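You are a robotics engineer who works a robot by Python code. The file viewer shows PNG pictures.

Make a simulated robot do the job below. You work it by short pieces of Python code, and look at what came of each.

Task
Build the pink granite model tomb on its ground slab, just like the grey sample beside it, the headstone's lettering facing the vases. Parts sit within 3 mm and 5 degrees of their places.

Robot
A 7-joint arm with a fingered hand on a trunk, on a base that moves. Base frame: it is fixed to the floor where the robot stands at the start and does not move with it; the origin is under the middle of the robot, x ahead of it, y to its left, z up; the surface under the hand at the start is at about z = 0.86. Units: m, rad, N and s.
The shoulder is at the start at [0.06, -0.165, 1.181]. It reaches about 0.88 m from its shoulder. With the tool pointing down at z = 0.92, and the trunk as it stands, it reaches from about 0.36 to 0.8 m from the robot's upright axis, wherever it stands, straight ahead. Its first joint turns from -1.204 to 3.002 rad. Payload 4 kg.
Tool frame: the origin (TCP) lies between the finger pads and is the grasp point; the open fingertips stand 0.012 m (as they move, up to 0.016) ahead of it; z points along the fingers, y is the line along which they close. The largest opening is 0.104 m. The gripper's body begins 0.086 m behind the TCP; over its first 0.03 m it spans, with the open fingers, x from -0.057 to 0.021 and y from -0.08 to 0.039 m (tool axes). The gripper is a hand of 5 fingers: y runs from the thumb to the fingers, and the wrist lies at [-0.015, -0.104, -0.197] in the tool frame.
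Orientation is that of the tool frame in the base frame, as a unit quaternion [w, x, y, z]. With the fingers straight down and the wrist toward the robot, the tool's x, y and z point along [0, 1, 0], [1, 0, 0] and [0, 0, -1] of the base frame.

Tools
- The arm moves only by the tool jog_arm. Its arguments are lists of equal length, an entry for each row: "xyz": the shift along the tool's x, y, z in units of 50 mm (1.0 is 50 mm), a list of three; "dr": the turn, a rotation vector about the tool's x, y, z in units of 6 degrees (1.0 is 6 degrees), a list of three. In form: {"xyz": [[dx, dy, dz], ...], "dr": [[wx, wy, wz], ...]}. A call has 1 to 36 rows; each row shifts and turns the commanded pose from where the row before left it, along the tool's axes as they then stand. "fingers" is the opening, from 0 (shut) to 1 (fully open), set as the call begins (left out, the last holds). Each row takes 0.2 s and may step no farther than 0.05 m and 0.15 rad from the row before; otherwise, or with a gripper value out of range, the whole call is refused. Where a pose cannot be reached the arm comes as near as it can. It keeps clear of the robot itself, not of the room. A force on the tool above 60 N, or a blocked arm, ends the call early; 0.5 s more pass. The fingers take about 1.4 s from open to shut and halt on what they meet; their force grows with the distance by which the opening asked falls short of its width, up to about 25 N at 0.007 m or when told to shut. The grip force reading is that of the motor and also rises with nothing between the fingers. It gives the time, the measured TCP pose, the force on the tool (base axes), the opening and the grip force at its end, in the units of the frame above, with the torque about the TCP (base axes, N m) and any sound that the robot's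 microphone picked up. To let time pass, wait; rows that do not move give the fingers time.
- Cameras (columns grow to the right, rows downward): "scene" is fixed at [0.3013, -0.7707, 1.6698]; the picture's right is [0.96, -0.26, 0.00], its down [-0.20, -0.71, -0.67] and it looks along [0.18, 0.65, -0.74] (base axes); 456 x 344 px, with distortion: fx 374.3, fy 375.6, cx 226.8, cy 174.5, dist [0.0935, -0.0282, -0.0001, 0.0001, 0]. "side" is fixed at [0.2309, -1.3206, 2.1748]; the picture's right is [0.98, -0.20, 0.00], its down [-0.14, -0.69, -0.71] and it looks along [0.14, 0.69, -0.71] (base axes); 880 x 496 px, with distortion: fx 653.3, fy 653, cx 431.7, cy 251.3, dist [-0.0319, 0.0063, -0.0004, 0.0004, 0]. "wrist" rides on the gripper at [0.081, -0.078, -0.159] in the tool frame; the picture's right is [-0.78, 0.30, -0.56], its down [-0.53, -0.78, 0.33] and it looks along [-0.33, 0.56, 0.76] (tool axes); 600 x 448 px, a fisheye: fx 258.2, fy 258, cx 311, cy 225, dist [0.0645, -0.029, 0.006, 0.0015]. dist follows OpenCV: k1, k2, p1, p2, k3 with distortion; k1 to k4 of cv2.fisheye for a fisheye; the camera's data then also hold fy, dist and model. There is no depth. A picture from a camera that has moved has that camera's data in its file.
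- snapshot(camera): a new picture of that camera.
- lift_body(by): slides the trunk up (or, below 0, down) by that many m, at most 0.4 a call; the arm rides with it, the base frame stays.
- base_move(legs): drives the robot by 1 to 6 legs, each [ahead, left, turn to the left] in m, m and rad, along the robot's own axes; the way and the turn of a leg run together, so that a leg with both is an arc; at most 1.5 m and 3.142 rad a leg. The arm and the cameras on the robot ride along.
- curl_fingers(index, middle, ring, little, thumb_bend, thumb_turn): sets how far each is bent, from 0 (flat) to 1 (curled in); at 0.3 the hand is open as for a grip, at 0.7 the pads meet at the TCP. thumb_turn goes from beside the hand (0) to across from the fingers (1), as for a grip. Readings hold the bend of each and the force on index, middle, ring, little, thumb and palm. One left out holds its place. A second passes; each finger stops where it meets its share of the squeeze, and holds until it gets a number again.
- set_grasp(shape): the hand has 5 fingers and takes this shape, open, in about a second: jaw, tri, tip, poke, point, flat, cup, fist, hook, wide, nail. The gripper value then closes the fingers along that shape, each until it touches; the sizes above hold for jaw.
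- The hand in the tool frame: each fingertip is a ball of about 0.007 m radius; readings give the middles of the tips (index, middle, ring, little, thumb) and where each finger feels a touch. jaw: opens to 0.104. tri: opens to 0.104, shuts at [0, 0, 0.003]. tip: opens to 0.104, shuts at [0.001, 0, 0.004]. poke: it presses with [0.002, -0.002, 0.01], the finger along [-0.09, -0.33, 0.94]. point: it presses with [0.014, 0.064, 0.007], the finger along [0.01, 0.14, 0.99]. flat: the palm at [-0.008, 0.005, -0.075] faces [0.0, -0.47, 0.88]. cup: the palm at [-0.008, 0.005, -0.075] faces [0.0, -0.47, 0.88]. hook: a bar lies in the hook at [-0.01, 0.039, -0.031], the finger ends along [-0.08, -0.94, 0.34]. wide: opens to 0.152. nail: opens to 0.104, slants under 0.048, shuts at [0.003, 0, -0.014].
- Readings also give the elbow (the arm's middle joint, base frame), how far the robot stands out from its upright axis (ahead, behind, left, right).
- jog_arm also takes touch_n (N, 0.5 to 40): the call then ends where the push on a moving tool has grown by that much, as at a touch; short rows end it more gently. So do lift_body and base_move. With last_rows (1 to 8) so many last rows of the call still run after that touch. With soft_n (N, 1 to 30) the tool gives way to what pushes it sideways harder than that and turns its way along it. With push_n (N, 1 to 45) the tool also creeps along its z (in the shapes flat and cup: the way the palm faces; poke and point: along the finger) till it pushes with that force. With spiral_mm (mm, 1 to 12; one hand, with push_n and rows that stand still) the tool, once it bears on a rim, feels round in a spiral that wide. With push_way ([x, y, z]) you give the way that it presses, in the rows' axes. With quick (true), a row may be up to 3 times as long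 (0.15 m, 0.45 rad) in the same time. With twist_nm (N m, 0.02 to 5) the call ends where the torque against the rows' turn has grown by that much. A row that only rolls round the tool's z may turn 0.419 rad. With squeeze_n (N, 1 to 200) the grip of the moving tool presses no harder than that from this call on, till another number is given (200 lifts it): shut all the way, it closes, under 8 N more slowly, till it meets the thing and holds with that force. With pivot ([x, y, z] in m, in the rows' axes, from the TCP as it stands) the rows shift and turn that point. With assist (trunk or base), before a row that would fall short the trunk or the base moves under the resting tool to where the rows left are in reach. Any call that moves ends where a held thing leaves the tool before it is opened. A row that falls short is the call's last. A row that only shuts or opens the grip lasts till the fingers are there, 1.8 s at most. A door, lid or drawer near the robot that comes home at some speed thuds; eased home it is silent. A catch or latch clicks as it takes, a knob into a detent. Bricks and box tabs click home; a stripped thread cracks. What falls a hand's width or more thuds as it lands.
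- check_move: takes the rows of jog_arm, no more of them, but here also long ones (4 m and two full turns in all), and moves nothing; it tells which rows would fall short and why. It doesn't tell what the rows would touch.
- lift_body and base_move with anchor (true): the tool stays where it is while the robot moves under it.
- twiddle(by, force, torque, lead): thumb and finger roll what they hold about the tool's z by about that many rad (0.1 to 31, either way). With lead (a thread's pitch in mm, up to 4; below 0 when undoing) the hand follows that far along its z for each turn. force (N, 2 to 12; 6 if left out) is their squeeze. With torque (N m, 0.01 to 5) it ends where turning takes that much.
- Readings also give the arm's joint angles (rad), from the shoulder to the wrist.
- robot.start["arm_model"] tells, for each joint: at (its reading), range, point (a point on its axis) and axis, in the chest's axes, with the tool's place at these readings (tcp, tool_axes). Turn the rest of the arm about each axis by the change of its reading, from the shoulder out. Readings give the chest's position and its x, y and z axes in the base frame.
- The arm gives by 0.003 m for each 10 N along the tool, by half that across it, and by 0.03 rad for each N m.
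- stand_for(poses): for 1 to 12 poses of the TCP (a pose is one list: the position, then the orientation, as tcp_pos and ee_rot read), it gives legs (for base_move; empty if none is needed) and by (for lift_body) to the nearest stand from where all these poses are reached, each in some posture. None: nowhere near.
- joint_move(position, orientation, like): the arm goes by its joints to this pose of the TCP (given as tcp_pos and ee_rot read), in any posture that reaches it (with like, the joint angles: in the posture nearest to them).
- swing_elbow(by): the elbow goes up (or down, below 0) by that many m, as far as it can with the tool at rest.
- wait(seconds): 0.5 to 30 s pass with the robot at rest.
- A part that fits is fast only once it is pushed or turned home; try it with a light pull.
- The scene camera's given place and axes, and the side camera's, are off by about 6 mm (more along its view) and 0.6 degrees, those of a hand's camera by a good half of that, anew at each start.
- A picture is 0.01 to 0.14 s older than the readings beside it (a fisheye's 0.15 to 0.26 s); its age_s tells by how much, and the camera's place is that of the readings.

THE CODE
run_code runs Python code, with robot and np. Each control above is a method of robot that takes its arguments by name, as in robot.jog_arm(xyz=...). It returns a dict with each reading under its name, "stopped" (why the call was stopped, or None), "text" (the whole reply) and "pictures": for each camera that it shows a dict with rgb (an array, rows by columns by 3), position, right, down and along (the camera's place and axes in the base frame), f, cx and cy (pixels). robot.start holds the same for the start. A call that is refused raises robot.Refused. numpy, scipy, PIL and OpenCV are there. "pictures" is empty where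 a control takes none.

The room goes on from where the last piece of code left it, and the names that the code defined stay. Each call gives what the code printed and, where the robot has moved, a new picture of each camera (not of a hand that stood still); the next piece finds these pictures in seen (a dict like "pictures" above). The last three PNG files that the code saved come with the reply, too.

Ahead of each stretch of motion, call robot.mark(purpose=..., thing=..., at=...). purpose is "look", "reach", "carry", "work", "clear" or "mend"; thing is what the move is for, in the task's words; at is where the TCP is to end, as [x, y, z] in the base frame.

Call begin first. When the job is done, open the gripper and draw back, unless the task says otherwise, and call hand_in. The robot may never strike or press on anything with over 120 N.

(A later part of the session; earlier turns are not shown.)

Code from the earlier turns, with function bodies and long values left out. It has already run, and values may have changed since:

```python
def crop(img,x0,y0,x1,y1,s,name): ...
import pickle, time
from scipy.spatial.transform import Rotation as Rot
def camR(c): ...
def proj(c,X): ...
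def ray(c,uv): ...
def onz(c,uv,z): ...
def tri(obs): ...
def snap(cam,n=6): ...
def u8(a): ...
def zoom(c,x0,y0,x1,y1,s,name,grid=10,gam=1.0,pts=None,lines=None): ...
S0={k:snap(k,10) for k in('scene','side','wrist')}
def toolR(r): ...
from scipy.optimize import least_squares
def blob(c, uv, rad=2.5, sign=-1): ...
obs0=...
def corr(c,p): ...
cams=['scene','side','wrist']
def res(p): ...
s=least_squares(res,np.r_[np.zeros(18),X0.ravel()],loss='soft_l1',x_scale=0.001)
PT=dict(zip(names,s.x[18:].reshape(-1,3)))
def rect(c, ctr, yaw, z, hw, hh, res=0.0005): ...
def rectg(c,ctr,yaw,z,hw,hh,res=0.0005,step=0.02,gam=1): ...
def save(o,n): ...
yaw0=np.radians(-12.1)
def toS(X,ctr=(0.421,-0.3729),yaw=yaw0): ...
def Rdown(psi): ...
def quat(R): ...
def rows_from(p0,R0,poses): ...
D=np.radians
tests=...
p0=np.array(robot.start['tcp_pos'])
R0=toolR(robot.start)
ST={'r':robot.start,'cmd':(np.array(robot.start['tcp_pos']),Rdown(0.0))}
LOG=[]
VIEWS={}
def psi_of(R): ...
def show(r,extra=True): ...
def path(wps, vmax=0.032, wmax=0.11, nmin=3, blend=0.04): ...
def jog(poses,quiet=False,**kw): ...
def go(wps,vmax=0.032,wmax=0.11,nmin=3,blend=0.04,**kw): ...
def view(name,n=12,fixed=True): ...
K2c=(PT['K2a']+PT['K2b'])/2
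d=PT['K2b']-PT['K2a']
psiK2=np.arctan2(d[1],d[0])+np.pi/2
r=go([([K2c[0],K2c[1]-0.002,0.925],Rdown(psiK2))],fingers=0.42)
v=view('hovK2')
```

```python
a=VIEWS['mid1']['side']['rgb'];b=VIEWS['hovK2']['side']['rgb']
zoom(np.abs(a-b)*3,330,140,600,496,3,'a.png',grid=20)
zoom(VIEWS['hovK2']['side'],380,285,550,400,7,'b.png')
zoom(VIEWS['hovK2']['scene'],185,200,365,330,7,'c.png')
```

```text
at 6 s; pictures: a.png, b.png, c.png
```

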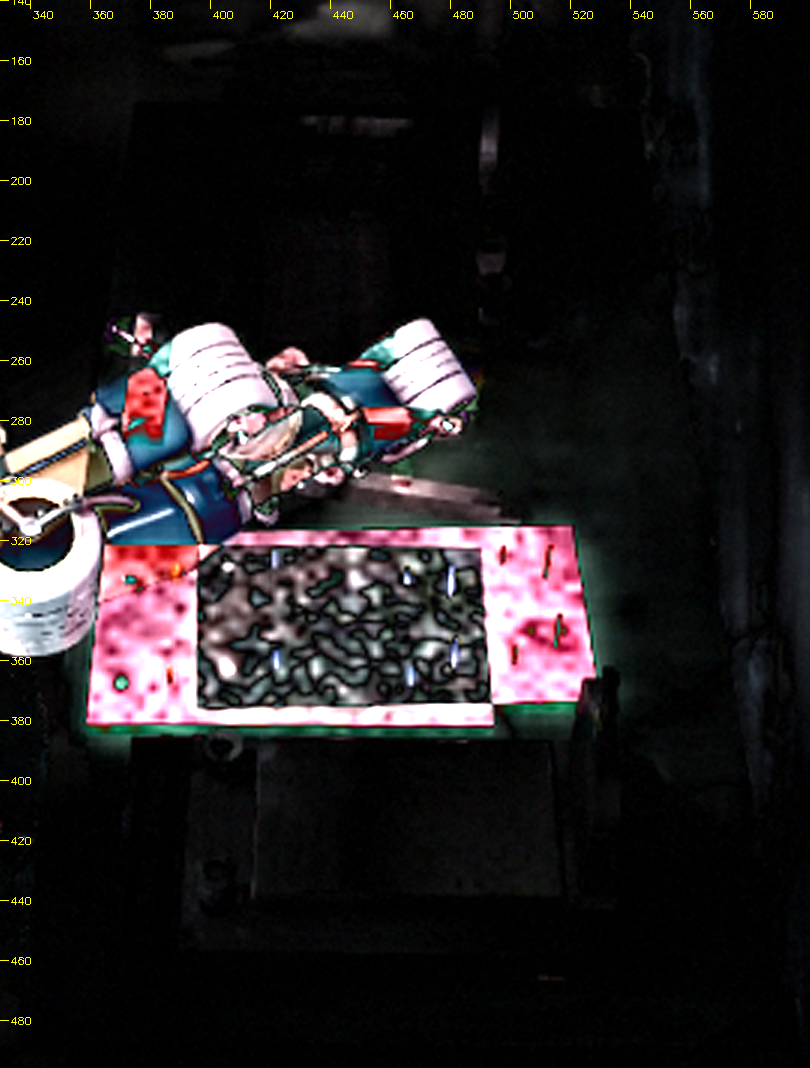

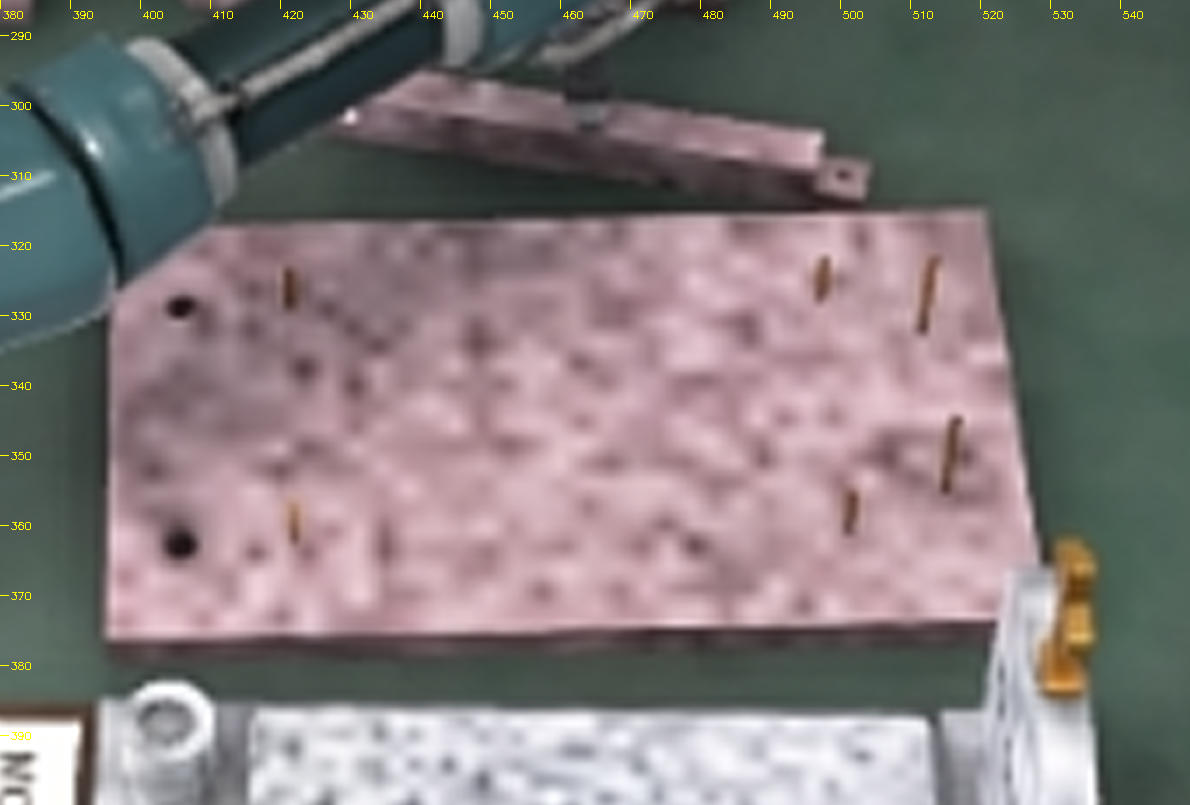

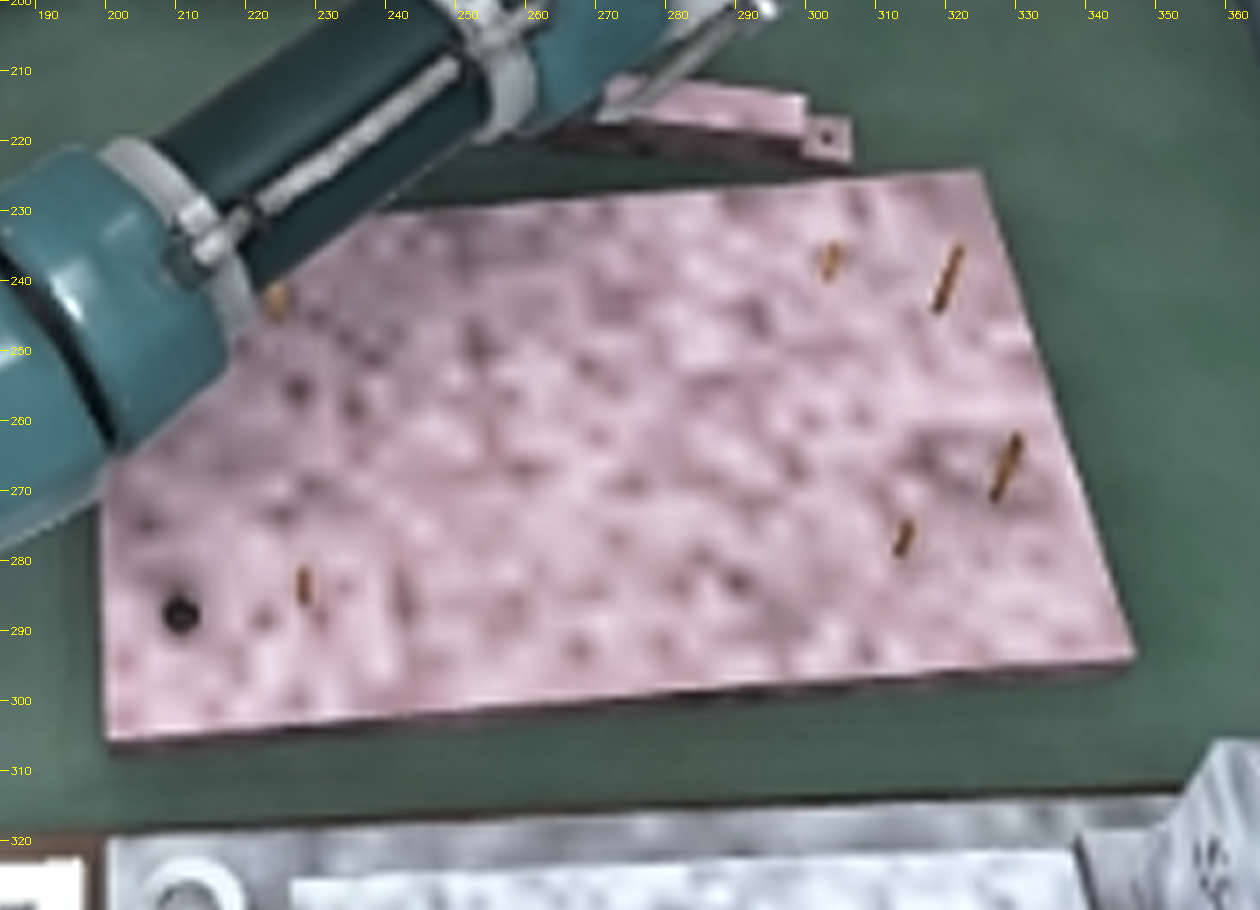

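```python
lib=r'''
import numpy as np, cv2
from scipy.ndimage import gaussian_filter, map_coordinates, gaussian_filter1d
PAR={};PRI={};BLK={};FIX=set()
def setp(n,v,sig=None,mean=None):
    PAR[n]=np.array(v,float).ravel().copy()
    if sig is not None: PRI[n]=(PAR[n].copy() if mean is None else np.array(mean,float).ravel(),np.broadcast_to(np.array(sig,float),PAR[n].shape).copy())
def rodr(v): return cv2.Rodrigues(np.array(v,float))[0]
def pose2(p): # x,y,z,rx,ry,yaw
    return np.array(p[:3]), rodr([0,0,p[5]])@rodr([p[3],p[4],0])
def xf(p,X):
    t,R=pose2(p); return np.asarray(X)@R.T+t
def corr(c,p):
    c=dict(c); R=camR(c); c['position']=np.asarray(c['position'])+p[:3]@R
    c['right'],c['down'],c['along']=rodr(p[3:6]).T@R; return c
def campars(vn,cn): return ['c_'+cn]+(['d_'+vn] if cn=='wrist' else [])
def getcam(vn,cn):
    c=corr(VIEWS[vn][cn],PAR['c_'+cn])
    if cn=='wrist':
        if 'd_'+vn not in PAR: setp('d_'+vn,np.zeros(6),DEVSIG)
        c=corr(c,PAR['d_'+vn])
    return c
def solve(free=None,blocks=None,it=8,verbose=True,k=2.0):
    bl={n:b for n,b in BLK.items() if (blocks is None or blocks(n))}
    names=[n for n in PAR if (free is None or n in free) and n not in FIX and any(n in b[0] for b in bl.values())]
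    bl={n:b for n,b in bl.items() if any(q in names for q in b[0])}
    off={};N=0
    for n in names: off[n]=N;N+=len(PAR[n])
    for itn in range(it):
        H=np.zeros((N,N));g=np.zeros(N);cost=0
        for bn,b in bl.items():
            ps,f=b[0],b[1]; r=f(); 
            if len(r)==0: continue
            w=1/(1+(r/k)**2) if not bn.startswith('con') else np.ones_like(r); cols=[];idx=[]
            for n in ps:
                if n not in off: continue
                if len(b)>2 and n==b[2][0]:
                    li=b[2][1]; ul=np.unique(li)
                    for a in range(2):
                        PAR[n][a::2]+=1e-6; dj=(f()-r)/1e-6; PAR[n][a::2]-=1e-6
                        for l in ul: cols.append(dj*(li==l)); idx.append(off[n]+2*l+a)
                else:
                    for a in range(len(PAR[n])):
                        PAR[n][a]+=1e-6; cols.append((f()-r)/1e-6); PAR[n][a]-=1e-6; idx.append(off[n]+a)
            J=np.array(cols).T; H[np.ix_(idx,idx)]+=J.T@(J*w[:,None]); g[idx]+=J.T@(w*r); cost+=(w*r*r).sum()
        for n in names:
            sl=slice(off[n],off[n]+len(PAR[n]))
            if n in PRI:
                m,s=PRI[n]; H[sl,sl]+=np.diag(1/s**2); g[sl]+=(PAR[n]-m)/s**2; cost+=(((PAR[n]-m)/s)**2).sum()
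            else: H[sl,sl]+=np.eye(len(PAR[n]))*10
        dx=-np.linalg.solve(H,g)
        for n in names: PAR[n]+=dx[off[n]:off[n]+len(PAR[n])]
        if np.abs(dx).max()<5e-6: break
    Cv=np.linalg.inv(H); SD.update({n:np.sqrt(np.diag(Cv))[off[n]:off[n]+len(PAR[n])] for n in names})
    if verbose: print('cost %.0f it %d N %d'%(cost,itn+1,N))
def report(flt=lambda n:True):
    for n,b in BLK.items():
        if flt(n):
            r=b[1]()
            if len(r): print('  %-34s n=%3d rms=%.2f med=%.2f mean=%.2f'%(n,len(r),np.sqrt((r**2).mean()),np.median(np.abs(r)),r.mean()))
def pp(*ns):
    for n in ns:
        v=PAR[n]; s=SD.get(n,v*0)
        if len(v)==6 and n[:2] in('c_','d_','p_'): print(n,'mm',(v[:3]*1000).round(2),'deg',np.degrees(v[3:]).round(3),'+-',(s[:3]*1000).round(2),np.degrees(s[3:]).round(3))
        else: print(n,(v*1000).round(2),'+-',(s*1000).round(2))
def samp(img,uv,order=3):
    uv=np.asarray(uv,np.float32); sh=uv.shape[:-1]; m=uv.reshape(-1,sh[-1],2) if len(sh)>1 else uv[None]
    o=cv2.remap(img.astype(np.float32),np.ascontiguousarray(m[...,0]),np.ascontiguousarray(m[...,1]),cv2.INTER_CUBIC) if False else None
    if img.ndim==2: return map_coordinates(img,[uv[...,1],uv[...,0]],order=order,mode='nearest')
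    return np.stack([map_coordinates(img[...,k],[uv[...,1],uv[...,0]],order=order,mode='nearest') for k in range(img.shape[2])],-1)
def ortho(vn,cn,pn,hw,hh,z=0,res=0.0005,ctr=(0,0)):
    c=getcam(vn,cn); U,V=np.meshgrid(ctr[0]+np.arange(-hw,hw+1e-9,res),ctr[1]+np.arange(hh,-hh-1e-9,-res))
    uv=proj(c,xf(PAR[pn],np.stack([U,V,np.full_like(U,z)],-1)))
    o=samp(c['rgb'],uv); Hh,Ww=c['rgb'].shape[:2]
    ok=(uv[...,0]>2)&(uv[...,0]<Ww-3)&(uv[...,1]>2)&(uv[...,1]<Hh-3)
    if cn=='wrist': ok&=np.hypot(uv[...,0]-311,uv[...,1]-225)<292
    return o*ok[...,None]
def pinkness(o): return (o[...,0]-o[...,1])/(o[...,0]+o[...,1]+10)
def addpts(name,vn,cn,pn,fX,uv,sig,extra=()):
    uv=np.array(uv,float).reshape(-1,2); sig=np.broadcast_to(np.array(sig,float).reshape(-1,1),uv.shape); getcam(vn,cn)
    BLK[name]=(campars(vn,cn)+[pn]+list(extra),lambda:((proj(getcam(vn,cn),xf(PAR[pn],np.array(fX()).reshape(-1,3)))-uv)/sig).ravel())
'''
SD={}; DEVSIG=[.0005]*3+[.002]*3
open('lib1.py','w').write(lib); exec(lib)
for i,cn in enumerate(cams):
    f=0.55 if cn=='wrist' else 1
    setp('c_'+cn,s.x[6*i:6*i+6],np.r_[.003,.003,.006,.006,.006,.006]*f,np.zeros(6))
setp('p_slab0',[0.421,-0.3729,0.8746,0,0,yaw0],[1,1,1,1e-4,1e-4,1])
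vs=VIEWS['hovK2']
Dn=onz(getcam('hovK2','scene'),(200.3,305.7),0.8746);Cn=onz(getcam('hovK2','scene'),(347.2,293.2),0.8746);Bn=onz(getcam('hovK2','scene'),(325,224.3),0.8746)
print(Dn,Cn,Bn); d=Cn-Dn
setp('p_slab1',[*((Bn+Dn)/2)[:2],0.8746,0,0,np.arctan2(d[1],d[0])],[1,1,1,1e-4,1e-4,1])
pp('p_slab0','p_slab1')
SV=[('start','wrist','p_slab0'),('mid1','wrist','p_slab0'),('hovK2','wrist','p_slab1'),('mid1','scene','p_slab0'),('hovK2','scene','p_slab1'),('mid1','side','p_slab0'),('hovK2','side','p_slab1')]
os_=[ortho(*q,0.17,0.1) for q in SV]
save(np.vstack([np.hstack(os_[0:2]),np.hstack(os_[2:4]),np.hstack([os_[4],os_[6]])]),'a.png')
Rct=camR(S0['wrist'])@Rdown(0)
for k,v in VIEWS.items():
    c=v['wrist']; R=camR(c).T@Rct; t=c['position']-R@np.array([0.081,-0.078,-0.159])
    print(k,'cam-derived tcp - cmd',((t-v['cmd'][0])*1000).round(1),np.degrees(Rot.from_matrix(R@v['cmd'][1].T).as_rotvec()).round(2))
```

```text
[ 0.33233795 -0.43113453  0.8746    ] [ 0.64800814 -0.48790611  0.8746    ] [ 0.68059025 -0.3117858   0.8746    ]
p_slab0 mm [ 421.  -372.9  874.6] deg [  0.    0.  -12.1] +- [ 0. -0.  0.] [ 0.  0. -0.]
p_slab1 mm [ 506.46 -371.46  874.6 ] deg [  0.      0.    -10.195] +- [ 0. -0.  0.] [ 0.  0. -0.]
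start cam-derived tcp - cmd [ 1.2  1.5 -0.1] [0. 0. 0.]
mid1 cam-derived tcp - cmd [-1.4  3.5  0.7] [0.11 0.21 0.03]
hovK2 cam-derived tcp - cmd [0.3 2.4 0.5] [ 0.06 -0.13  0.08]
at 6 s; pictures: a.png
```

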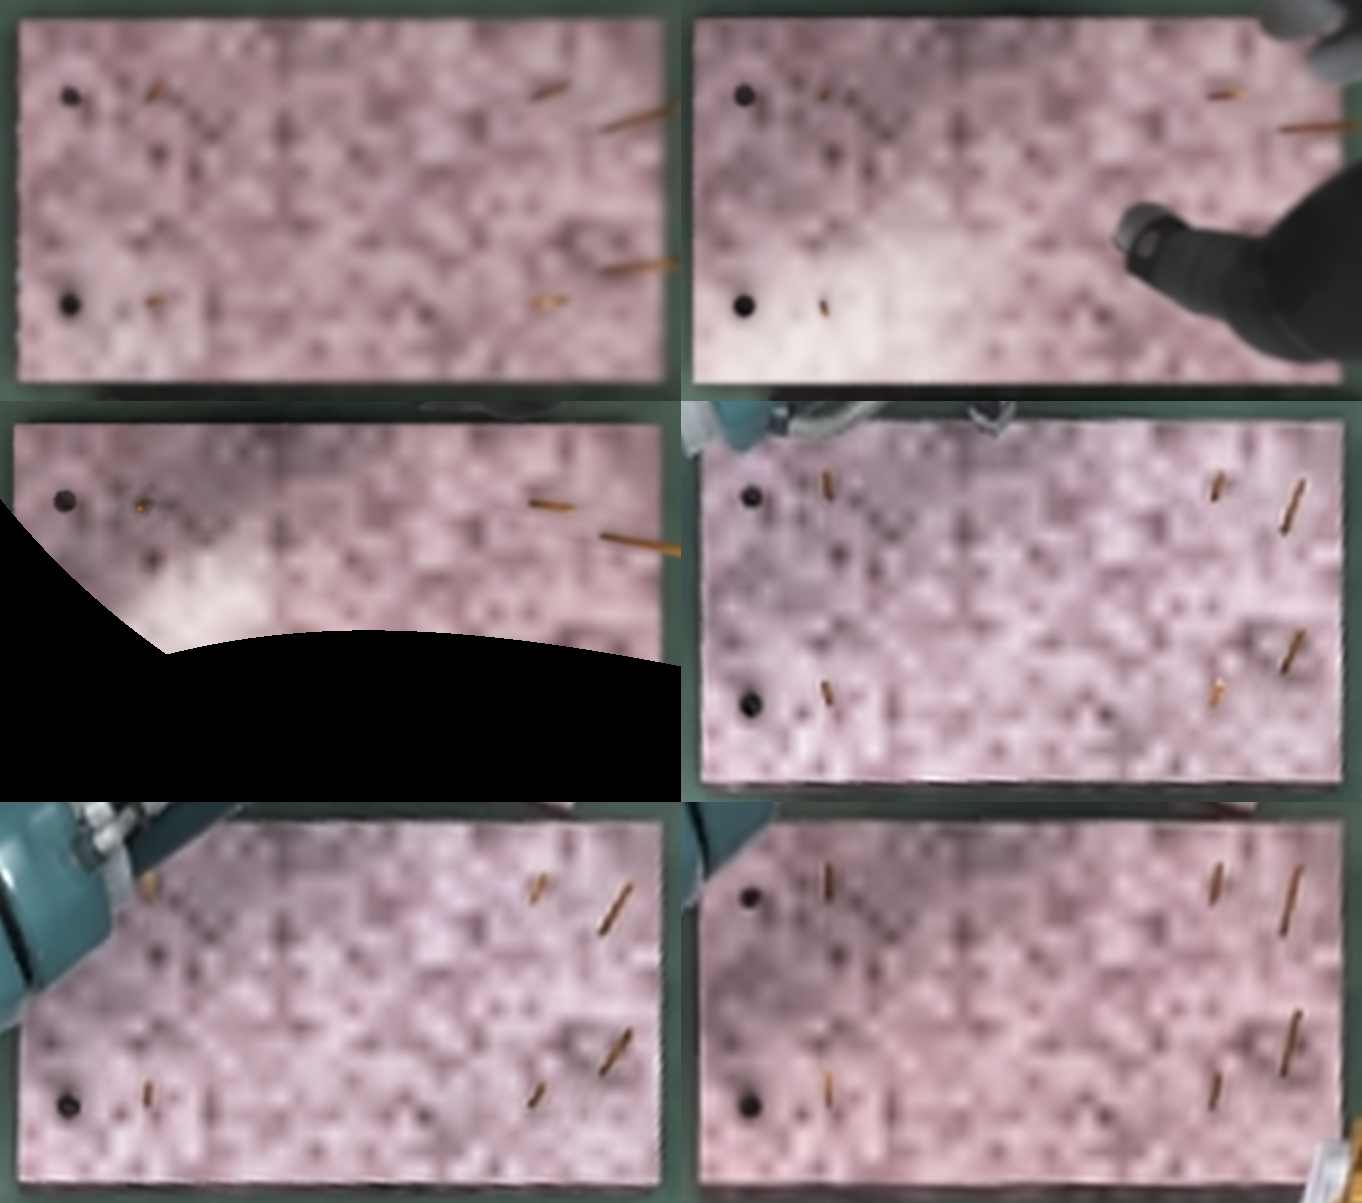

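```python
lib=r'''
RES=0.0005
def bandpass(o,valid,lo=0.0012,hi=0.006):
    g=o[...,1].astype(float); m=valid.astype(float)
    def nc(s): return gaussian_filter(g*m,s/RES)/np.maximum(gaussian_filter(m,s/RES),1e-3)
    h=(nc(lo)-nc(hi))*m; sd=np.sqrt(gaussian_filter(h*h,0.02/RES)/np.maximum(gaussian_filter(m,0.02/RES),1e-3))+0.5
    return h/sd
def validmask(o,er=0.003,minb=60):
    v=(o[...,0]>o[...,1]+3)&(o[...,2]>o[...,1]-9)&(o[...,0]>minb)&(o[...,1]<245)
    k=int(er/RES)*2+1
    return cv2.erode(v.astype(np.uint8),cv2.getStructuringElement(cv2.MORPH_ELLIPSE,(k,k)))>0
class Tex:
    def __init__(s,name,hw,hh,z,step=0.02,half=0.013,lo=0.0012,hi=0.006,excl=None,ctr=(0,0)):
        s.name=name;s.hw=hw;s.hh=hh;s.z=z;s.half=half;s.lo=lo;s.hi=hi;s.excl=excl;s.ctr=np.array(ctr,float)
        def ax(h):
            n=max(1,int(round((2*h-2*min(half,h))/step))+1); return np.linspace(-(h-min(half,h)),h-min(half,h),n) if n>1 else np.zeros(1)
        s.pts=np.array([(u,v) for u in ax(hw) for v in ax(hh)])+s.ctr; setp('L_'+name,s.pts,0.002); s.ref=None
        s.U,s.V=np.meshgrid(ctr[0]+np.arange(-hw,hw+1e-9,RES),ctr[1]+np.arange(hh,-hh-1e-9,-RES))
    def zz(s): return s.z() if callable(s.z) else s.z
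    def img(s,vn,cn,pn,mask=None):
        o=ortho(vn,cn,pn,s.hw,s.hh,s.zz(),RES,s.ctr); v=validmask(o)
        if s.excl is not None: v&=~s.excl(s.U,s.V)
        if mask is not None: v&=mask(s.U,s.V)
        return bandpass(o,v,s.lo,s.hi),v
    def build(s,views,ws=None):
        A=0;W=0
        for i,q in enumerate(views):
            h,v=s.img(*q); w=gaussian_filter(v.astype(float),4)*v*(1 if ws is None else ws[i]); A=A+h*w; W=W+w
        s.ref=A/np.maximum(W,1e-6); s.rv=W>0.05
    def match(s,vn,cn,pn,sig=0.0002,search=0.003,minncc=0.7,mask=None,extra=()):
        h,v=s.img(vn,cn,pn,mask); n=int(s.half/RES); S=int(search/RES); c=getcam(vn,cn)
        pad=n+S+2; hp=np.pad(h,pad).astype(np.float32); vp=np.pad(v,pad).astype(np.float32); rp=np.pad(s.ref,pad).astype(np.float32); rvp=np.pad(s.rv,pad).astype(np.float32)
        li=[];uv=[];sg=[];sh=[]
        full=min(2*n+1,h.shape[0])*min(2*n+1,h.shape[1])
        for i,(u,w) in enumerate(s.pts):
            x=int(round((u-s.U[0,0])/RES))+pad; y=int(round((s.V[0,0]-w)/RES))+pad
            T=rp[y-n:y+n+1,x-n:x+n+1]; M=rvp[y-n:y+n+1,x-n:x+n+1]; I=hp[y-n-S:y+n+S+1,x-n-S:x+n+S+1]; Vv=vp[y-n-S:y+n+S+1,x-n-S:x+n+S+1]
            cc=lambda a,b: cv2.matchTemplate(a,b,cv2.TM_CCORR)
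            N=cc(Vv,M)
            if N[S,S]<0.5*full: continue
            N=np.maximum(N,1); sI=cc(I*Vv,M); sT=cc(Vv,T*M)
            ncc=(cc(I*Vv,T*M)-sI*sT/N)/np.sqrt(np.maximum((cc(I*I*Vv,M)-sI*sI/N)*(cc(Vv,T*T*M)-sT*sT/N),1e-6))
            b,a=np.unravel_index(ncc.argmax(),ncc.shape)
            if ncc[b,a]<minncc or a in(0,2*S) or b in(0,2*S): continue
            q=ncc[b-1:b+2,a-1:a+2].astype(float); gx=(q[1,2]-q[1,0])/2; gy=(q[2,1]-q[0,1])/2
            Hh=np.array([[q[1,2]+q[1,0]-2*q[1,1],(q[2,2]+q[0,0]-q[0,2]-q[2,0])/4],[0,q[2,1]+q[0,1]-2*q[1,1]]]);Hh[1,0]=Hh[0,1]
            if np.linalg.det(Hh)<=0: continue
            d=np.clip(-np.linalg.solve(Hh,[gx,gy]),-1.5,1.5); du=(a-S+d[0])*RES; dv=-(b-S+d[1])*RES
            X=xf(PAR[pn],np.array([[u+du,w+dv,s.zz()],[u+du+0.001,w+dv,s.zz()],[u+du,w+dv+0.001,s.zz()]])); P=proj(c,X)
            sc=np.sqrt(abs(np.linalg.det(P[1:]-P[0])))*1000
            li.append(i);uv.append(P[0]);sg.append(np.hypot(sig*sc,0.07)*np.sqrt((1.02-min(ncc[b,a],1))/0.1));sh.append((du,dv))
        key='tex_%s_%s_%s'%(s.name,vn,cn)
        if not li: BLK.pop(key,None); return 0
        li=np.array(li);uv=np.array(uv);sg=np.array(sg)[:,None]; L='L_'+s.name
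        BLK[key]=(campars(vn,cn)+[pn,L]+list(extra),lambda:((proj(getcam(vn,cn),xf(PAR[pn],np.c_[PAR[L].reshape(-1,2)[li],np.full(len(li),s.zz())]))-uv)/sg).ravel(),(L,np.repeat(li,2)))
        return len(li)
DBG={}
def edge(name,vn,cn,pn,fE,out,extra=(),step=0.006,rng=3.5,kind='pg',sig=0.3,t0=0.05,t1=0.95,okf=None,bias=True):
    # fE() -> two ends (body frame); out: body direction to the outside of the edge
    c=getcam(vn,cn); A,B=np.array(fE(),float); n=max(2,int(np.linalg.norm(B-A)*(t1-t0)/step)); ts=np.linspace(t0,t1,n)
    def geo(c,ts):
        A,B=np.array(fE(),float); X=A+ts[:,None]*(B-A); e=(B-A)/np.linalg.norm(B-A)
        P=proj(c,xf(PAR[pn],X)); T=proj(c,xf(PAR[pn],X+e*1e-4))-P; T/=np.linalg.norm(T,axis=1)[:,None]
        return X,P,T
    X,P,T=geo(c,ts); Nn=np.c_[T[:,1],-T[:,0]]; O=proj(c,xf(PAR[pn],X+np.array(out)*1e-4))-P; Nn*=np.sign((Nn*O).sum(1))[:,None]
    d=np.arange(-rng-3,rng+3.01,0.1); Hh,Ww=c['rgb'].shape[:2]; keep=[];meas=[]
    G=P[:,None,None,:]+d[None,:,None,None]*Nn[:,None,None,:]+np.array([-1.,0,1])[None,None,:,None]*T[:,None,None,:]
    pr=samp(c['rgb'],G).mean(2); wd=25 if cn=='wrist' else 16
    for i in range(n):
        if not(6<P[i,0]<Ww-7 and 6<P[i,1]<Hh-7): continue
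        if cn=='wrist' and np.hypot(*(P[i]-[311,225]))>288: continue
        if okf is not None and not okf(X[i],P[i]): continue
        p=pr[i]
        if kind=='pg': s_=p[:,0]-0.6*p[:,1]
        elif kind=='dark': s_=p.mean(1)
        elif kind=='bright': s_=-p.mean(1)
        elif kind=='wood': s_=p[:,2]-0.7*p[:,1]
        elif kind=='any': s_=p.mean(1)
        g=-gaussian_filter1d(s_,4,order=1)
        if kind=='any': g=np.abs(g)
        gg=g.copy(); gg[:30]=-1e9; gg[-30:]=-1e9; j=gg.argmax()
        if j<=30 or j>=len(d)-31: continue
        a=p[j-wd]; b=p[j+wd]
        if kind=='pg' and not(a[0]>a[1]+4 and a[2]>a[1]-10 and b[1]>b[0]+1.5 and b[1]>b[2]-1 and b[0]>0.55*b[1] and a[0]>b[0]+15): continue
        if kind=='wood' and not(a[0]>a[1]+4 and a[2]>a[1]-10 and b[2]<0.8*b[1] and b[0]>b[1]): continue
        if kind in('dark','bright','any') and abs(s_[j-wd]-s_[j+wd])<12: continue
        w=np.clip(g[max(0,j-wd):j+wd+1]-0.5*g[j],0,None); dd=(w*d[max(0,j-wd):j+wd+1]).sum()/w.sum()
        keep.append(i); meas.append(P[i]+dd*Nn[i])
    key='edge_%s_%s_%s'%(name,vn,cn)
    if len(keep)<1: BLK.pop(key,None); DBG.pop(key,None); return 0
    ts=ts[keep]; meas=np.array(meas); Nk=Nn[keep]; DBG[key]=meas
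    def f():
        X,P,T=geo(getcam(vn,cn),ts); N=np.c_[T[:,1],-T[:,0]]; N*=np.sign((N*Nk).sum(1))[:,None]
        return (((P-meas)*N).sum(1)+(PAR['b_'+cn][0]*1000 if bias else 0))/sig
    BLK[key]=(campars(vn,cn)+[pn,'b_'+cn]+list(extra),f); return len(keep)
def pin(name,vn,cn,pn,fP,extra=(),sig=0.2,f0=0.15,f1=0.85,rad=None):
    c=getcam(vn,cn); A,B=np.array(fP(),float); Pa,Pb=proj(c,xf(PAR[pn],np.array([A,B]))); Hh,Ww=c['rgb'].shape[:2]; key='pin_%s_%s_%s'%(name,vn,cn); BLK.pop(key,None)
    for P in(Pa,Pb):
        if not(8<P[0]<Ww-9 and 8<P[1]<Hh-9) or (cn=='wrist' and np.hypot(*(P-[311,225]))>288): return 0
    L=np.linalg.norm(Pb-Pa); T=(Pb-Pa)/L; N=np.array([T[1],-T[0]]); rad=rad or (5.5 if cn=='wrist' else 3)
    def og(p): return (p[...,1]-p[...,2])/(p[...,1]+p[...,2]+10)
    d=np.arange(-rad,rad+.01,0.2)
    if L>4:
        ts=np.linspace(f0,f1,max(2,int(L/4))); meas=[];tk=[]
        for t in ts:
            P=proj(c,xf(PAR[pn],A+t*(B-A))); rg=samp(c['rgb'],P+d[:,None,None]*N+np.array([-.7,0,.7])[None,:,None]*T).mean(1); p=og(rg)
            if not all(q[0]>q[1]+2 and q[2]>q[1]-12 for q in(rg[0],rg[-1])): continue
            p=p-np.linspace(p[:3].mean(),p[-3:].mean(),len(p))
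            if p.max()<0.03: continue
            w=np.clip(p-0.25*p.max(),0,None); meas.append(P+N*(w*d).sum()/w.sum()); tk.append(t)
        if not tk: return 0
        tk=np.array(tk)[:,None];meas=np.array(meas); DBG[key]=meas
        def f():
            A,B=np.array(fP(),float); return ((proj(getcam(vn,cn),xf(PAR[pn],A+tk*(B-A)))-meas)@N)/sig
    else:
        P=(Pa+Pb)/2; d=np.arange(-rad-2,rad+2,0.25); X,Y=np.meshgrid(d,d); p=og(samp(c['rgb'],np.stack([P[0]+X,P[1]+Y],-1))); p=p-np.median(p)
        if p.max()<0.04: return 0
        w=np.clip(p-0.25*p.max(),0,None); meas=P+[(w*X).sum()/w.sum(),(w*Y).sum()/w.sum()]; DBG[key]=meas[None]
        def f():
            A,B=np.array(fP(),float); e=proj(getcam(vn,cn),xf(PAR[pn],(A+B)/2))-meas; return np.array([e@N/sig,e@T/(sig*4)])
    BLK[key]=(campars(vn,cn)+[pn]+list(extra),f); return 1
def hole(name,vn,cn,pn,fX,dia,extra=(),sig=0.15,rng=3,minc=18):
    c=getcam(vn,cn); X=np.array(fX(),float); P=proj(c,xf(PAR[pn],np.array([X,X+[1e-3,0,0],X+[0,1e-3,0]]))); Hh,Ww=c['rgb'].shape[:2]; key='hole_%s_%s_%s'%(name,vn,cn); BLK.pop(key,None)
    if not(12<P[0,0]<Ww-13 and 12<P[0,1]<Hh-13) or (cn=='wrist' and np.hypot(*(P[0]-[311,225]))>285): return None
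    J=(P[1:]-P[0]).T*1000; rp=np.linalg.svd(J)[1][0]*dia/2; bl=1.3 if cn=='wrist' else 0.55
    g=c['rgb'].mean(2); gs=gaussian_filter(g,max(rp*0.5,0.5))-gaussian_filter(g,rp+2)
    d=np.arange(-rng,rng+.01,0.25); XX,YY=np.meshgrid(d,d); z=samp(gs,np.stack([P[0,0]+XX,P[0,1]+YY],-1),1); j=np.unravel_index(z.argmin(),z.shape); p0=P[0]+[XX[j],YY[j]]
    R=rp+bl*2+0.7; xs=np.arange(int(p0[0]-R),int(p0[0]+R)+2); ys=np.arange(int(p0[1]-R),int(p0[1]+R)+2); GX,GY=np.meshgrid(xs,ys); m=np.hypot(GX-p0[0],GY-p0[1])<=R; GX=GX[m];GY=GY[m];Z=g[GY,GX]
    a=np.arange(48)*2.399963; r=np.sqrt((np.arange(48)+.5)/48); Dk=(np.c_[r*np.cos(a),r*np.sin(a)]*dia/2)@J.T
    def f(p):
        k=np.exp(-((GX[:,None]-p[0]-Dk[:,0]*p[7])**2+(GY[:,None]-p[1]-Dk[:,1]*p[7])**2)/(2*p[2]**2)).mean(1); k=k/k.max()
        return np.r_[(p[3]+p[4]*(GX-p0[0])+p[5]*(GY-p0[1]))*(1-k*p[6])-Z,(p[2]-bl)*20,(p[7]-1)*10]
    q=least_squares(f,[*p0,bl,np.percentile(Z,75),0,0,0.5,1]).x
    if q[6]*q[3]<minc or np.linalg.norm(q[:2]-p0)>2: return None
    addpts(key,vn,cn,pn,fX,q[:2],sig,extra); DBG[key]=q[None,:2]; return q
def dbg(vn,cn): 
    L=[v for k,v in DBG.items() if k.endswith('_%s_%s'%(vn,cn)) and k in BLK]
    return np.vstack(L) if L else np.zeros((0,2))
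def wire(vn,cn,pn,E):
    c=getcam(vn,cn); t=np.linspace(0,1,12)[:,None]
    return [proj(c,xf(PAR[pn],np.array(a)+t*(np.array(b)-np.array(a)))) for a,b in E]
def boxE(x0,x1,y0,y1,z0,z1):
    return [((x0,y,z),(x1,y,z)) for y in(y0,y1) for z in(z0,z1)]+[((x,y0,z),(x,y1,z)) for x in(x0,x1) for z in(z0,z1)]+[((x,y,z0),(x,y,z1)) for x in(x0,x1) for y in(y0,y1)]
def boxedges(name,vn,cn,pn,fB,extra=(),skip=lambda e:False,**kw):
    # silhouette edges of a box; fB() -> x0,x1,y0,y1,z0,z1
    t,R=pose2(PAR[pn]); o=(getcam(vn,cn)['position']-t)@R; b=np.array(fB()).reshape(3,2); n=0
    vis=np.stack([o<b[:,0],o>b[:,1]],1)
    for ax in range(3):
        a1,a2=[a for a in range(3) if a!=ax]
        for s1 in(0,1):
            for s2 in(0,1):
                tag='xyz'[a1]+str(s1)+'xyz'[a2]+str(s2)
                if vis[a1,s1]==vis[a2,s2] or skip(tag): BLK.pop('edge_%s%s_%s_%s'%(name,tag,vn,cn),None); continue
                def fE(ax=ax,a1=a1,a2=a2,s1=s1,s2=s2):
                    b=np.array(fB()).reshape(3,2); E=np.zeros((2,3)); E[:,ax]=b[ax]; E[:,a1]=b[a1,s1]; E[:,a2]=b[a2,s2]; return E
                out=np.zeros(3); out[a1]=2*s1-1; out[a2]=2*s2-1; Lg=b[ax,1]-b[ax,0]; m=min(0.35,0.004/Lg)
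                n+=edge(name+tag,vn,cn,pn,fE,out,extra,t0=m,t1=1-m,**kw)
    return n
'''
open('lib2.py','w').write(lib); exec(lib)
for cn in cams: setp('b_'+cn,[0],0.0003)
setp('g_slab',[0.16,0.09,0.096,0.052,0.131,0.035,0.135,0.0525],0.003)
def slabexcl(U,V): return np.hypot(U+0.135,np.abs(V)-0.0525)<0.009
TS=Tex('slab',0.156,0.086,0.0,excl=slabexcl)
G=lambda n:PAR['g_'+n]
PINS={'P1':(-1,1),'P2':(-1,-1),'P3':(1,1),'P4':(1,-1)}
def slabobs(vn,cn,pn,pins=('P1','P2','P3','P4','L1','L2'),holes=(1,-1),mask=None,rng=3.5,tex=True,edges=True):
    n=TS.match(vn,cn,pn,mask=mask,search=0.001*rng) if tex else 0
    e=boxedges('slab',vn,cn,pn,lambda:(-G('slab')[0],G('slab')[0],-G('slab')[1],G('slab')[1],-0.014,0),['g_slab'],skip=lambda t:'z1' not in t,step=0.01,rng=rng) if edges else 0
    m=0
    for k in pins:
        if k[0]=='P':
            a,b=PINS[k]; m+=pin(k,vn,cn,pn,lambda a=a,b=b:[(a*G('slab')[2],b*G('slab')[3],z) for z in(0,0.022)],['g_slab'])
        else:
            b=1 if k=='L1' else -1; m+=pin(k,vn,cn,pn,lambda b=b:[(G('slab')[4],b*G('slab')[5],z) for z in(0,0.042)],['g_slab'])
    for b in holes: hole('V%d'%b,vn,cn,pn,lambda b=b:(-G('slab')[6],b*G('slab')[7],0),0.0105,['g_slab'],sig=0.5)
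    return n,e,m
BLK['con_slabz']=(['p_slab0','p_slab1'],lambda:np.array([(PAR['p_slab0'][2]-PAR['p_slab1'][2])/2e-5]))
TS.build([SV[3],SV[5]])
t0=time.time()
for itr in range(2):
    for q in SV: print(q,slabobs(*q,holes=(-1,) if q[:2]==('hovK2','scene') else (1,-1)))
    solve(); TS.build(SV,[0.5,1,1,1,1,0.7,0.7])
print(time.time()-t0)
pp('c_scene','c_side','c_wrist','d_start','d_mid1','d_hovK2','p_slab0','p_slab1','g_slab','b_wrist','b_scene','b_side')
report(lambda n:n.startswith(('tex','edge','hole')))
```

```text
('start', 'wrist', 'p_slab0') (115, 75, 6)
('mid1', 'wrist', 'p_slab0') (98, 54, 4)
('hovK2', 'wrist', 'p_slab1') (65, 40, 3)
('mid1', 'scene', 'p_slab0') (120, 53, 6)
('hovK2', 'scene', 'p_slab1') (109, 41, 6)
('mid1', 'side', 'p_slab0') (120, 65, 6)
('hovK2', 'side', 'p_slab1') (118, 48, 6)
cost 775 it 8 N 299
('start', 'wrist', 'p_slab0') (120, 74, 6)
('mid1', 'wrist', 'p_slab0') (105, 67, 4)
('hovK2', 'wrist', 'p_slab1') (67, 43, 3)
('mid1', 'scene', 'p_slab0') (119, 53, 6)
('hovK2', 'scene', 'p_slab1') (110, 41, 6)
('mid1', 'side', 'p_slab0') (120, 65, 6)
('hovK2', 'side', 'p_slab1') (119, 48, 6)
cost 831 it 8 N 299
53.36654448509216
c_scene mm [ 0.27 -1.73  3.97] deg [-0.475 -0.236  0.137] +- [1.14 1.29 1.73] [0.036 0.072 0.08 ]
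c_side mm [1.72 1.27 0.88] deg [0.136 0.198 0.014] +- [2.01 1.42 2.47] [0.027 0.074 0.075]
c_wrist mm [ 0.42  1.18 -2.15] deg [ 0.16   0.492 -0.056] +- [1.07 0.83 1.51] [0.087 0.072 0.094]
d_start mm [ 0.45 -0.35 -1.57] deg [-0.038  0.026 -0.028] +- [0.42 0.43 0.39] [0.067 0.068 0.066]
d_mid1 mm [0.08 0.69 1.77] deg [-0.008  0.069 -0.068] +- [0.33 0.34 0.3 ] [0.068 0.067 0.066]
d_hovK2 mm [-0.49 -0.24 -0.25] deg [0.104 0.086 0.075] +- [0.4  0.43 0.39] [0.072 0.068 0.067]
p_slab0 mm [ 419.52 -374.74  877.22] deg [ 1.0000e-03  1.0000e-03 -1.2033e+01] +- [0.74 0.76 1.88] [0.006 0.006 0.105]
p_slab1 mm [ 504.44 -373.3   877.22] deg [-1.0000e-03 -1.0000e-03 -1.0253e+01] +- [0.79 0.84 1.88] [0.006 0.006 0.105]
g_slab [160.07  90.38  95.82  51.07 130.92  35.08 134.93  51.94] +- [0.26 0.17 0.16 0.11 0.23 0.1  0.29 0.23]
b_wrist [0.02] +- [0.07]
b_scene [-0.12] +- [0.05]
b_side [-0.1] +- [0.05]
  tex_slab_start_wrist               n=240 rms=1.13 med=0.62 mean=-0.07
  edge_slaby0z1_start_wrist          n= 28 rms=0.22 med=0.15 mean=-0.14
  edge_slaby1z1_start_wrist          n= 31 rms=0.26 med=0.17 mean=0.09
  edge_slabx1z1_start_wrist          n= 15 rms=0.43 med=0.28 mean=0.02
  tex_slab_mid1_wrist                n=210 rms=1.68 med=0.58 mean=-0.17
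  edge_slaby0z1_mid1_wrist           n= 18 rms=0.45 med=0.24 mean=0.06
  edge_slaby1z1_mid1_wrist           n= 27 rms=0.36 med=0.20 mean=0.02
  edge_slabx0z1_mid1_wrist           n= 17 rms=0.52 med=0.34 mean=0.03
  edge_slabx1z1_mid1_wrist           n=  5 rms=0.28 med=0.19 mean=-0.16
  tex_slab_hovK2_wrist               n=134 rms=1.69 med=0.75 mean=0.01
  edge_slaby1z1_hovK2_wrist          n= 29 rms=0.48 med=0.28 mean=-0.15
  edge_slabx1z1_hovK2_wrist          n= 10 rms=0.52 med=0.42 mean=0.39
  tex_slab_mid1_scene                n=238 rms=0.69 med=0.38 mean=-0.00
  edge_slaby1z1_mid1_scene           n= 21 rms=0.38 med=0.31 mean=0.15
  edge_slabx0z1_mid1_scene           n= 15 rms=0.22 med=0.21 mean=-0.01
  edge_slabx1z1_mid1_scene           n= 17 rms=0.32 med=0.25 mean=0.02
  tex_slab_hovK2_scene               n=220 rms=0.63 med=0.31 mean=-0.02
  edge_slaby1z1_hovK2_scene          n= 17 rms=0.40 med=0.34 mean=-0.05
  edge_slabx0z1_hovK2_scene          n=  7 rms=0.44 med=0.26 mean=-0.34
  edge_slabx1z1_hovK2_scene          n= 17 rms=0.17 med=0.11 mean=0.01
  tex_slab_mid1_side                 n=240 rms=0.89 med=0.35 mean=0.14
  edge_slaby1z1_mid1_side            n= 31 rms=0.46 med=0.33 mean=0.25
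  edge_slabx0z1_mid1_side            n= 17 rms=0.45 med=0.28 mean=0.02
  edge_slabx1z1_mid1_side            n= 17 rms=0.36 med=0.37 mean=-0.09
  tex_slab_hovK2_side                n=238 rms=0.74 med=0.37 mean=0.08
  edge_slaby1z1_hovK2_side           n= 21 rms=0.40 med=0.29 mean=-0.00
  edge_slabx0z1_hovK2_side           n= 13 rms=0.56 med=0.43 mean=-0.49
  edge_slabx1z1_hovK2_side           n= 14 rms=0.22 med=0.19 mean=0.02
  hole_V1_start_wrist                n=  2 rms=0.42 med=0.32 mean=-0.28
  hole_V-1_start_wrist               n=  2 rms=0.44 med=0.39 mean=-0.21
  hole_V1_mid1_wrist                 n=  2 rms=0.21 med=0.18 mean=-0.11
  hole_V-1_mid1_wrist                n=  2 rms=0.17 med=0.16 mean=0.16
  edge_slabx0z1_hovK2_wrist          n=  4 rms=0.46 med=0.37 mean=0.42
  hole_V1_hovK2_wrist                n=  2 rms=0.32 med=0.29 mean=-0.29
  hole_V1_mid1_scene                 n=  2 rms=0.21 med=0.21 mean=-0.21
  hole_V-1_mid1_scene                n=  2 rms=0.19 med=0.18 mean=0.06
  hole_V-1_hovK2_scene               n=  2 rms=0.32 med=0.32 mean=0.06
  hole_V1_mid1_side                  n=  2 rms=0.18 med=0.18 mean=-0.04
  hole_V-1_mid1_side                 n=  2 rms=0.08 med=0.06 mean=-0.06
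  hole_V1_hovK2_side                 n=  2 rms=0.05 med=0.05 mean=-0.05
  hole_V-1_hovK2_side                n=  2 rms=0.18 med=0.17 mean=-0.17
at 6 s; pictures: none, as the robot has not moved
```

```python
DEVSIG=[.0009]*3+[.0025]*3
for n in list(PAR):
    if n.startswith('d_'): PRI[n]=(np.zeros(6),np.array(DEVSIG))
PRI['g_slab']=(np.array([0.16,0.09,0.096,0.051,0.131,0.035,0.135,0.052]),np.array([1,3,0.5,3,3,3,3,3])*1e-4)
zs=PAR['p_slab1'][2]; zt=zs-0.014
def place(name,uvA,uvB,vn,cn,h):
    c=getcam(vn,cn); A=onz(c,uvA,zt+h);B=onz(c,uvB,zt+h); d=B-A
    setp(name,[*((A+B)/2)[:2],zt,0,0,np.arctan2(d[1],d[0])],[1,1,1,1e-4,1e-4,1])
place('p_K1',obs0['K1a']['scene'],obs0['K1b']['scene'],'start','scene',0.012)
place('p_K2',obs0['K2a']['scene'],obs0['K2b']['scene'],'start','scene',0.012)
place('p_Q',obs0['Q2']['scene'],obs0['Q1']['scene'],'start','scene',0.029)
place('p_S1',(201.8,108.4),(232.8,104.8),'start','scene',0.024)
place('p_S2',(222.7,90.9),(252.2,90.6),'start','scene',0.024)
c=getcam('start','scene'); cv=[onz(c,obs0[k]['scene'],zt+0.02) for k in('cv1','cv2','cv3','cv4')]; d=cv[2]+cv[3]-cv[0]-cv[1]
setp('p_C',[*np.mean(cv,0)[:2],zt,0,0,np.arctan2(d[1],d[0])],[1,1,1,1e-4,1e-4,1])
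setp('g_K',[0.105,0.009,0.024,0.012,0.087],0.002)  # half length, half width, height, lap height, half length of the top
setp('g_S',[0.060,0.042],0.002)
setp('g_Q',[0.070,0.0175,0.029],0.003)
setp('g_C',[0.108,0.064,0.008,0.020],0.003)
setp('z_t',[zt],0.01)
ONT=['p_K1','p_K2','p_Q','p_S1','p_S2','p_C']
BLK['con_table']=(ONT+['z_t'],lambda:np.array([(PAR[n][2]-PAR['z_t'][0])/2e-5 for n in ONT]))
Klow=lambda:(-G('K')[0],G('K')[0],-G('K')[1],G('K')[1],0,G('K')[3])
Ktop=lambda:(-G('K')[4],G('K')[4],-G('K')[1],G('K')[1],G('K')[3],G('K')[2])
Stop=lambda:(-G('S')[0],G('S')[0],-G('K')[1],G('K')[1],G('K')[3],G('K')[2])
Slow=lambda:(-G('S')[1],G('S')[1],-G('K')[1],G('K')[1],0,G('K')[3])
Qbox=lambda:(-G('Q')[0],G('Q')[0],-G('Q')[1],G('Q')[1],0,G('Q')[2])
Cbox=lambda:(-G('C')[0],G('C')[0],-G('C')[1],G('C')[1],G('C')[2],G('C')[3])
def Kobs(nm,vn,cn,pn,holes=(-1,1),rng=3.5,**kw):
    n=boxedges(nm+'lo',vn,cn,pn,Klow,['g_K'],rng=rng,step=0.004,**kw)+boxedges(nm+'up',vn,cn,pn,Ktop,['g_K'],skip=lambda t:'z0' in t,rng=rng,step=0.004,**kw)
    h=[hole(nm+'h%d'%a,vn,cn,pn,lambda a=a:(a*G('slab')[2],0,G('K')[3]),0.0042,['g_K','g_slab'],rng=rng) is not None for a in holes]
    return n,h
def Sobs(nm,vn,cn,pn,holes=(-1,1),rng=3.5,**kw):
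    n=boxedges(nm+'up',vn,cn,pn,Stop,['g_K','g_S'],rng=rng,step=0.004,**kw)+boxedges(nm+'lo',vn,cn,pn,Slow,['g_K','g_S'],skip=lambda t:'z1' in t,rng=rng,step=0.004,**kw)
    h=[hole(nm+'h%d'%a,vn,cn,pn,lambda a=a:(a*G('slab')[3],0,G('K')[2]),0.0042,['g_K','g_slab'],rng=rng) is not None for a in holes]
    return n,h
def Qobs(vn,cn,pn,holes=(-1,1),rng=3.5,**kw):
    n=boxedges('Q',vn,cn,pn,Qbox,['g_Q'],rng=rng,step=0.005,**kw)
    h=[hole('Qh%d'%a,vn,cn,pn,lambda a=a:(a*G('slab')[5],0,G('Q')[2]),0.0042,['g_Q','g_slab'],rng=rng) is not None for a in holes]
    return n,h
def Cobs(vn,cn,pn,rng=3.5,**kw): return boxedges('C',vn,cn,pn,Cbox,['g_C'],rng=rng,step=0.008,**kw)
PV=[('start','wrist'),('mid1','wrist'),('hovK2','wrist'),('start','scene'),('start','side')]
for itr in range(2):
    for vn,cn in PV:
        hh=(-1,) if cn=='wrist' else (-1,1)
        o=[Kobs('K1',vn,cn,'p_K1',hh),Kobs('K2',vn,cn,'p_K2',hh),Qobs(vn,cn,'p_Q'),Cobs(vn,cn,'p_C')]
        if (vn,cn)!=('start','wrist'): o+=[Sobs('S1',vn,cn,'p_S1',()),Sobs('S2',vn,cn,'p_S2',())]
        if itr: print(vn,cn,o)
    solve(it=4)
pp('c_scene','c_side','c_wrist','d_start','d_mid1','d_hovK2','p_slab1',*ONT,'g_slab','g_K','g_S','g_Q','g_C','z_t','b_wrist','b_scene','b_side')
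report(lambda n:n.startswith('hole') and 'V' not in n)
def allwires(vn,cn):
    L=[]
    for pn,bs in [('p_K1',[Klow,Ktop]),('p_K2',[Klow,Ktop]),('p_S1',[Slow,Stop]),('p_S2',[Slow,Stop]),('p_Q',[Qbox]),('p_C',[Cbox])]:
        for b in bs: L+=wire(vn,cn,pn,boxE(*b()))
    return L
def tipsW(vn):
    r=VIEWS[vn]['r']; c=corr(VIEWS[vn]['wrist'],PAR['c_wrist']); c0=VIEWS[vn]['wrist']; R=camR(c0).T@Rct; t=c0['position']-R@np.array([0.081,-0.078,-0.159])
    return proj(c,np.array(r['fingertips'])@R.T+t)
zoom(VIEWS['hovK2']['wrist'],40,0,400,340,3.5,'a.png',grid=20,lines=allwires('hovK2','wrist'),pts=tipsW('hovK2'))
```

```text
cost 2471 it 4 N 350
start wrist [(114, [False]), (130, [True]), (38, [True, False]), 47]
mid1 wrist [(102, [True]), (88, [True]), (70, [True, True]), 80, (43, []), (16, [])]
hovK2 wrist [(90, [True]), (69, [True]), (64, [True, True]), 84, (37, []), (13, [])]
start scene [(142, [True, True]), (146, [True, True]), (70, [True, True]), 75, (63, []), (35, [])]
start side [(140, [True, True]), (143, [True, True]), (61, [True, True]), 71, (56, []), (34, [])]
cost 2662 it 4 N 350
c_scene mm [-0.04 -1.82  3.51] deg [-0.498 -0.218  0.185] +- [1.21 1.29 1.63] [0.025 0.074 0.082]
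c_side mm [ 2.2   1.79 -0.56] deg [0.144 0.181 0.065] +- [2.02 1.41 1.7 ] [0.023 0.077 0.077]
c_wrist mm [ 0.31  1.02 -2.03] deg [ 0.083  0.442 -0.034] +- [1.17 0.97 1.62] [0.092 0.083 0.103]
d_start mm [ 0.61 -0.41 -2.09] deg [-0.05   0.062 -0.079] +- [0.7  0.71 0.63] [0.078 0.078 0.078]
d_mid1 mm [0.09 0.98 1.78] deg [ 0.041  0.078 -0.035] +- [0.54 0.53 0.53] [0.077 0.078 0.077]
d_hovK2 mm [-0.6  -0.27  0.16] deg [0.057 0.114 0.094] +- [0.65 0.72 0.61] [0.077 0.078 0.077]
p_slab1 mm [ 504.26 -373.43  876.54] deg [-2.0000e-03 -3.0000e-03 -1.0325e+01] +- [0.96 1.06 1.8 ] [0.006 0.006 0.109]
p_K1 mm [ 513.36 -155.2   862.6 ] deg [  0.      0.    -12.549] +- [1.03 1.08 1.81] [0.006 0.006 0.113]
p_K2 mm [ 544.07 -246.33  862.6 ] deg [  0.      0.    -23.128] +- [0.99 1.1  1.81] [0.006 0.006 0.113]
p_Q mm [350.11 -65.32 862.59] deg [ 0.    -0.    75.825] +- [1.1  0.99 1.81] [0.006 0.006 0.119]
p_S1 mm [531.74 204.79 862.6 ] deg [ 0.     0.    -6.428] +- [1.43 1.17 1.81] [0.006 0.006 0.254]
p_S2 mm [620.5  269.24 862.59] deg [  0.     -0.    -14.232] +- [1.54 1.29 1.81] [0.006 0.006 0.396]
p_C mm [533.18  18.71 862.6 ] deg [ 1.0000e-03 -0.0000e+00  7.9783e+01] +- [1.19 1.15 1.81] [0.006 0.006 0.114]
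g_slab [160.04  90.37  95.96  51.1  131.09  35.1  135.04  52.02] +- [0.08 0.06 0.04 0.08 0.13 0.07 0.18 0.18]
g_K [104.5    9.32  22.23  11.01  86.42] +- [0.1  0.05 0.16 0.14 0.15]
g_S [59.68 41.71] +- [0.14 0.22]
g_Q [69.61 17.86 28.69] +- [0.14 0.06 0.18]
g_C [108.13  63.29   9.52  18.89] +- [0.26 0.09 0.36 0.27]
z_t [862.6] +- [1.81]
b_wrist [0.1] +- [0.03]
b_scene [0.] +- [0.02]
b_side [0.02] +- [0.02]
  hole_K2h-1_start_wrist             n=  2 rms=2.06 med=2.06 mean=-2.06
  hole_Qh-1_start_wrist              n=  2 rms=1.33 med=1.06 mean=-1.06
  hole_K1h-1_mid1_wrist              n=  2 rms=1.32 med=1.17 mean=-1.17
  hole_K2h-1_mid1_wrist              n=  2 rms=1.36 med=1.12 mean=0.77
  hole_Qh-1_mid1_wrist               n=  2 rms=1.37 med=1.37 mean=-1.37
  hole_Qh1_mid1_wrist                n=  2 rms=1.49 med=1.49 mean=-1.49
  hole_K1h-1_hovK2_wrist             n=  2 rms=0.63 med=0.47 mean=-0.42
  hole_K2h-1_hovK2_wrist             n=  2 rms=1.59 med=1.17 mean=1.07
  hole_Qh-1_hovK2_wrist              n=  2 rms=1.45 med=1.04 mean=-1.04
  hole_Qh1_hovK2_wrist               n=  2 rms=1.96 med=1.94 mean=-1.94
  hole_K1h-1_start_scene             n=  2 rms=17.57 med=15.42 mean=8.42
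  hole_K1h1_start_scene              n=  2 rms=18.22 med=17.31 mean=17.31
  hole_K2h-1_start_scene             n=  2 rms=23.31 med=20.79 mean=10.53
  hole_K2h1_start_scene              n=  2 rms=22.81 med=19.57 mean=19.57
  hole_Qh-1_start_scene              n=  2 rms=0.65 med=0.60 mean=0.23
  hole_Qh1_start_scene               n=  2 rms=0.81 med=0.68 mean=-0.68
  hole_K1h-1_start_side              n=  2 rms=16.92 med=15.49 mean=6.81
  hole_K1h1_start_side               n=  2 rms=17.37 med=17.23 mean=17.23
  hole_K2h-1_start_side              n=  2 rms=17.96 med=16.98 mean=5.86
  hole_K2h1_start_side               n=  2 rms=18.33 med=17.23 mean=17.23
  hole_Qh-1_start_side               n=  2 rms=0.61 med=0.48 mean=-0.48
  hole_Qh1_start_side                n=  2 rms=0.58 med=0.55 mean=-0.55
at 6 s; pictures: a.png
```

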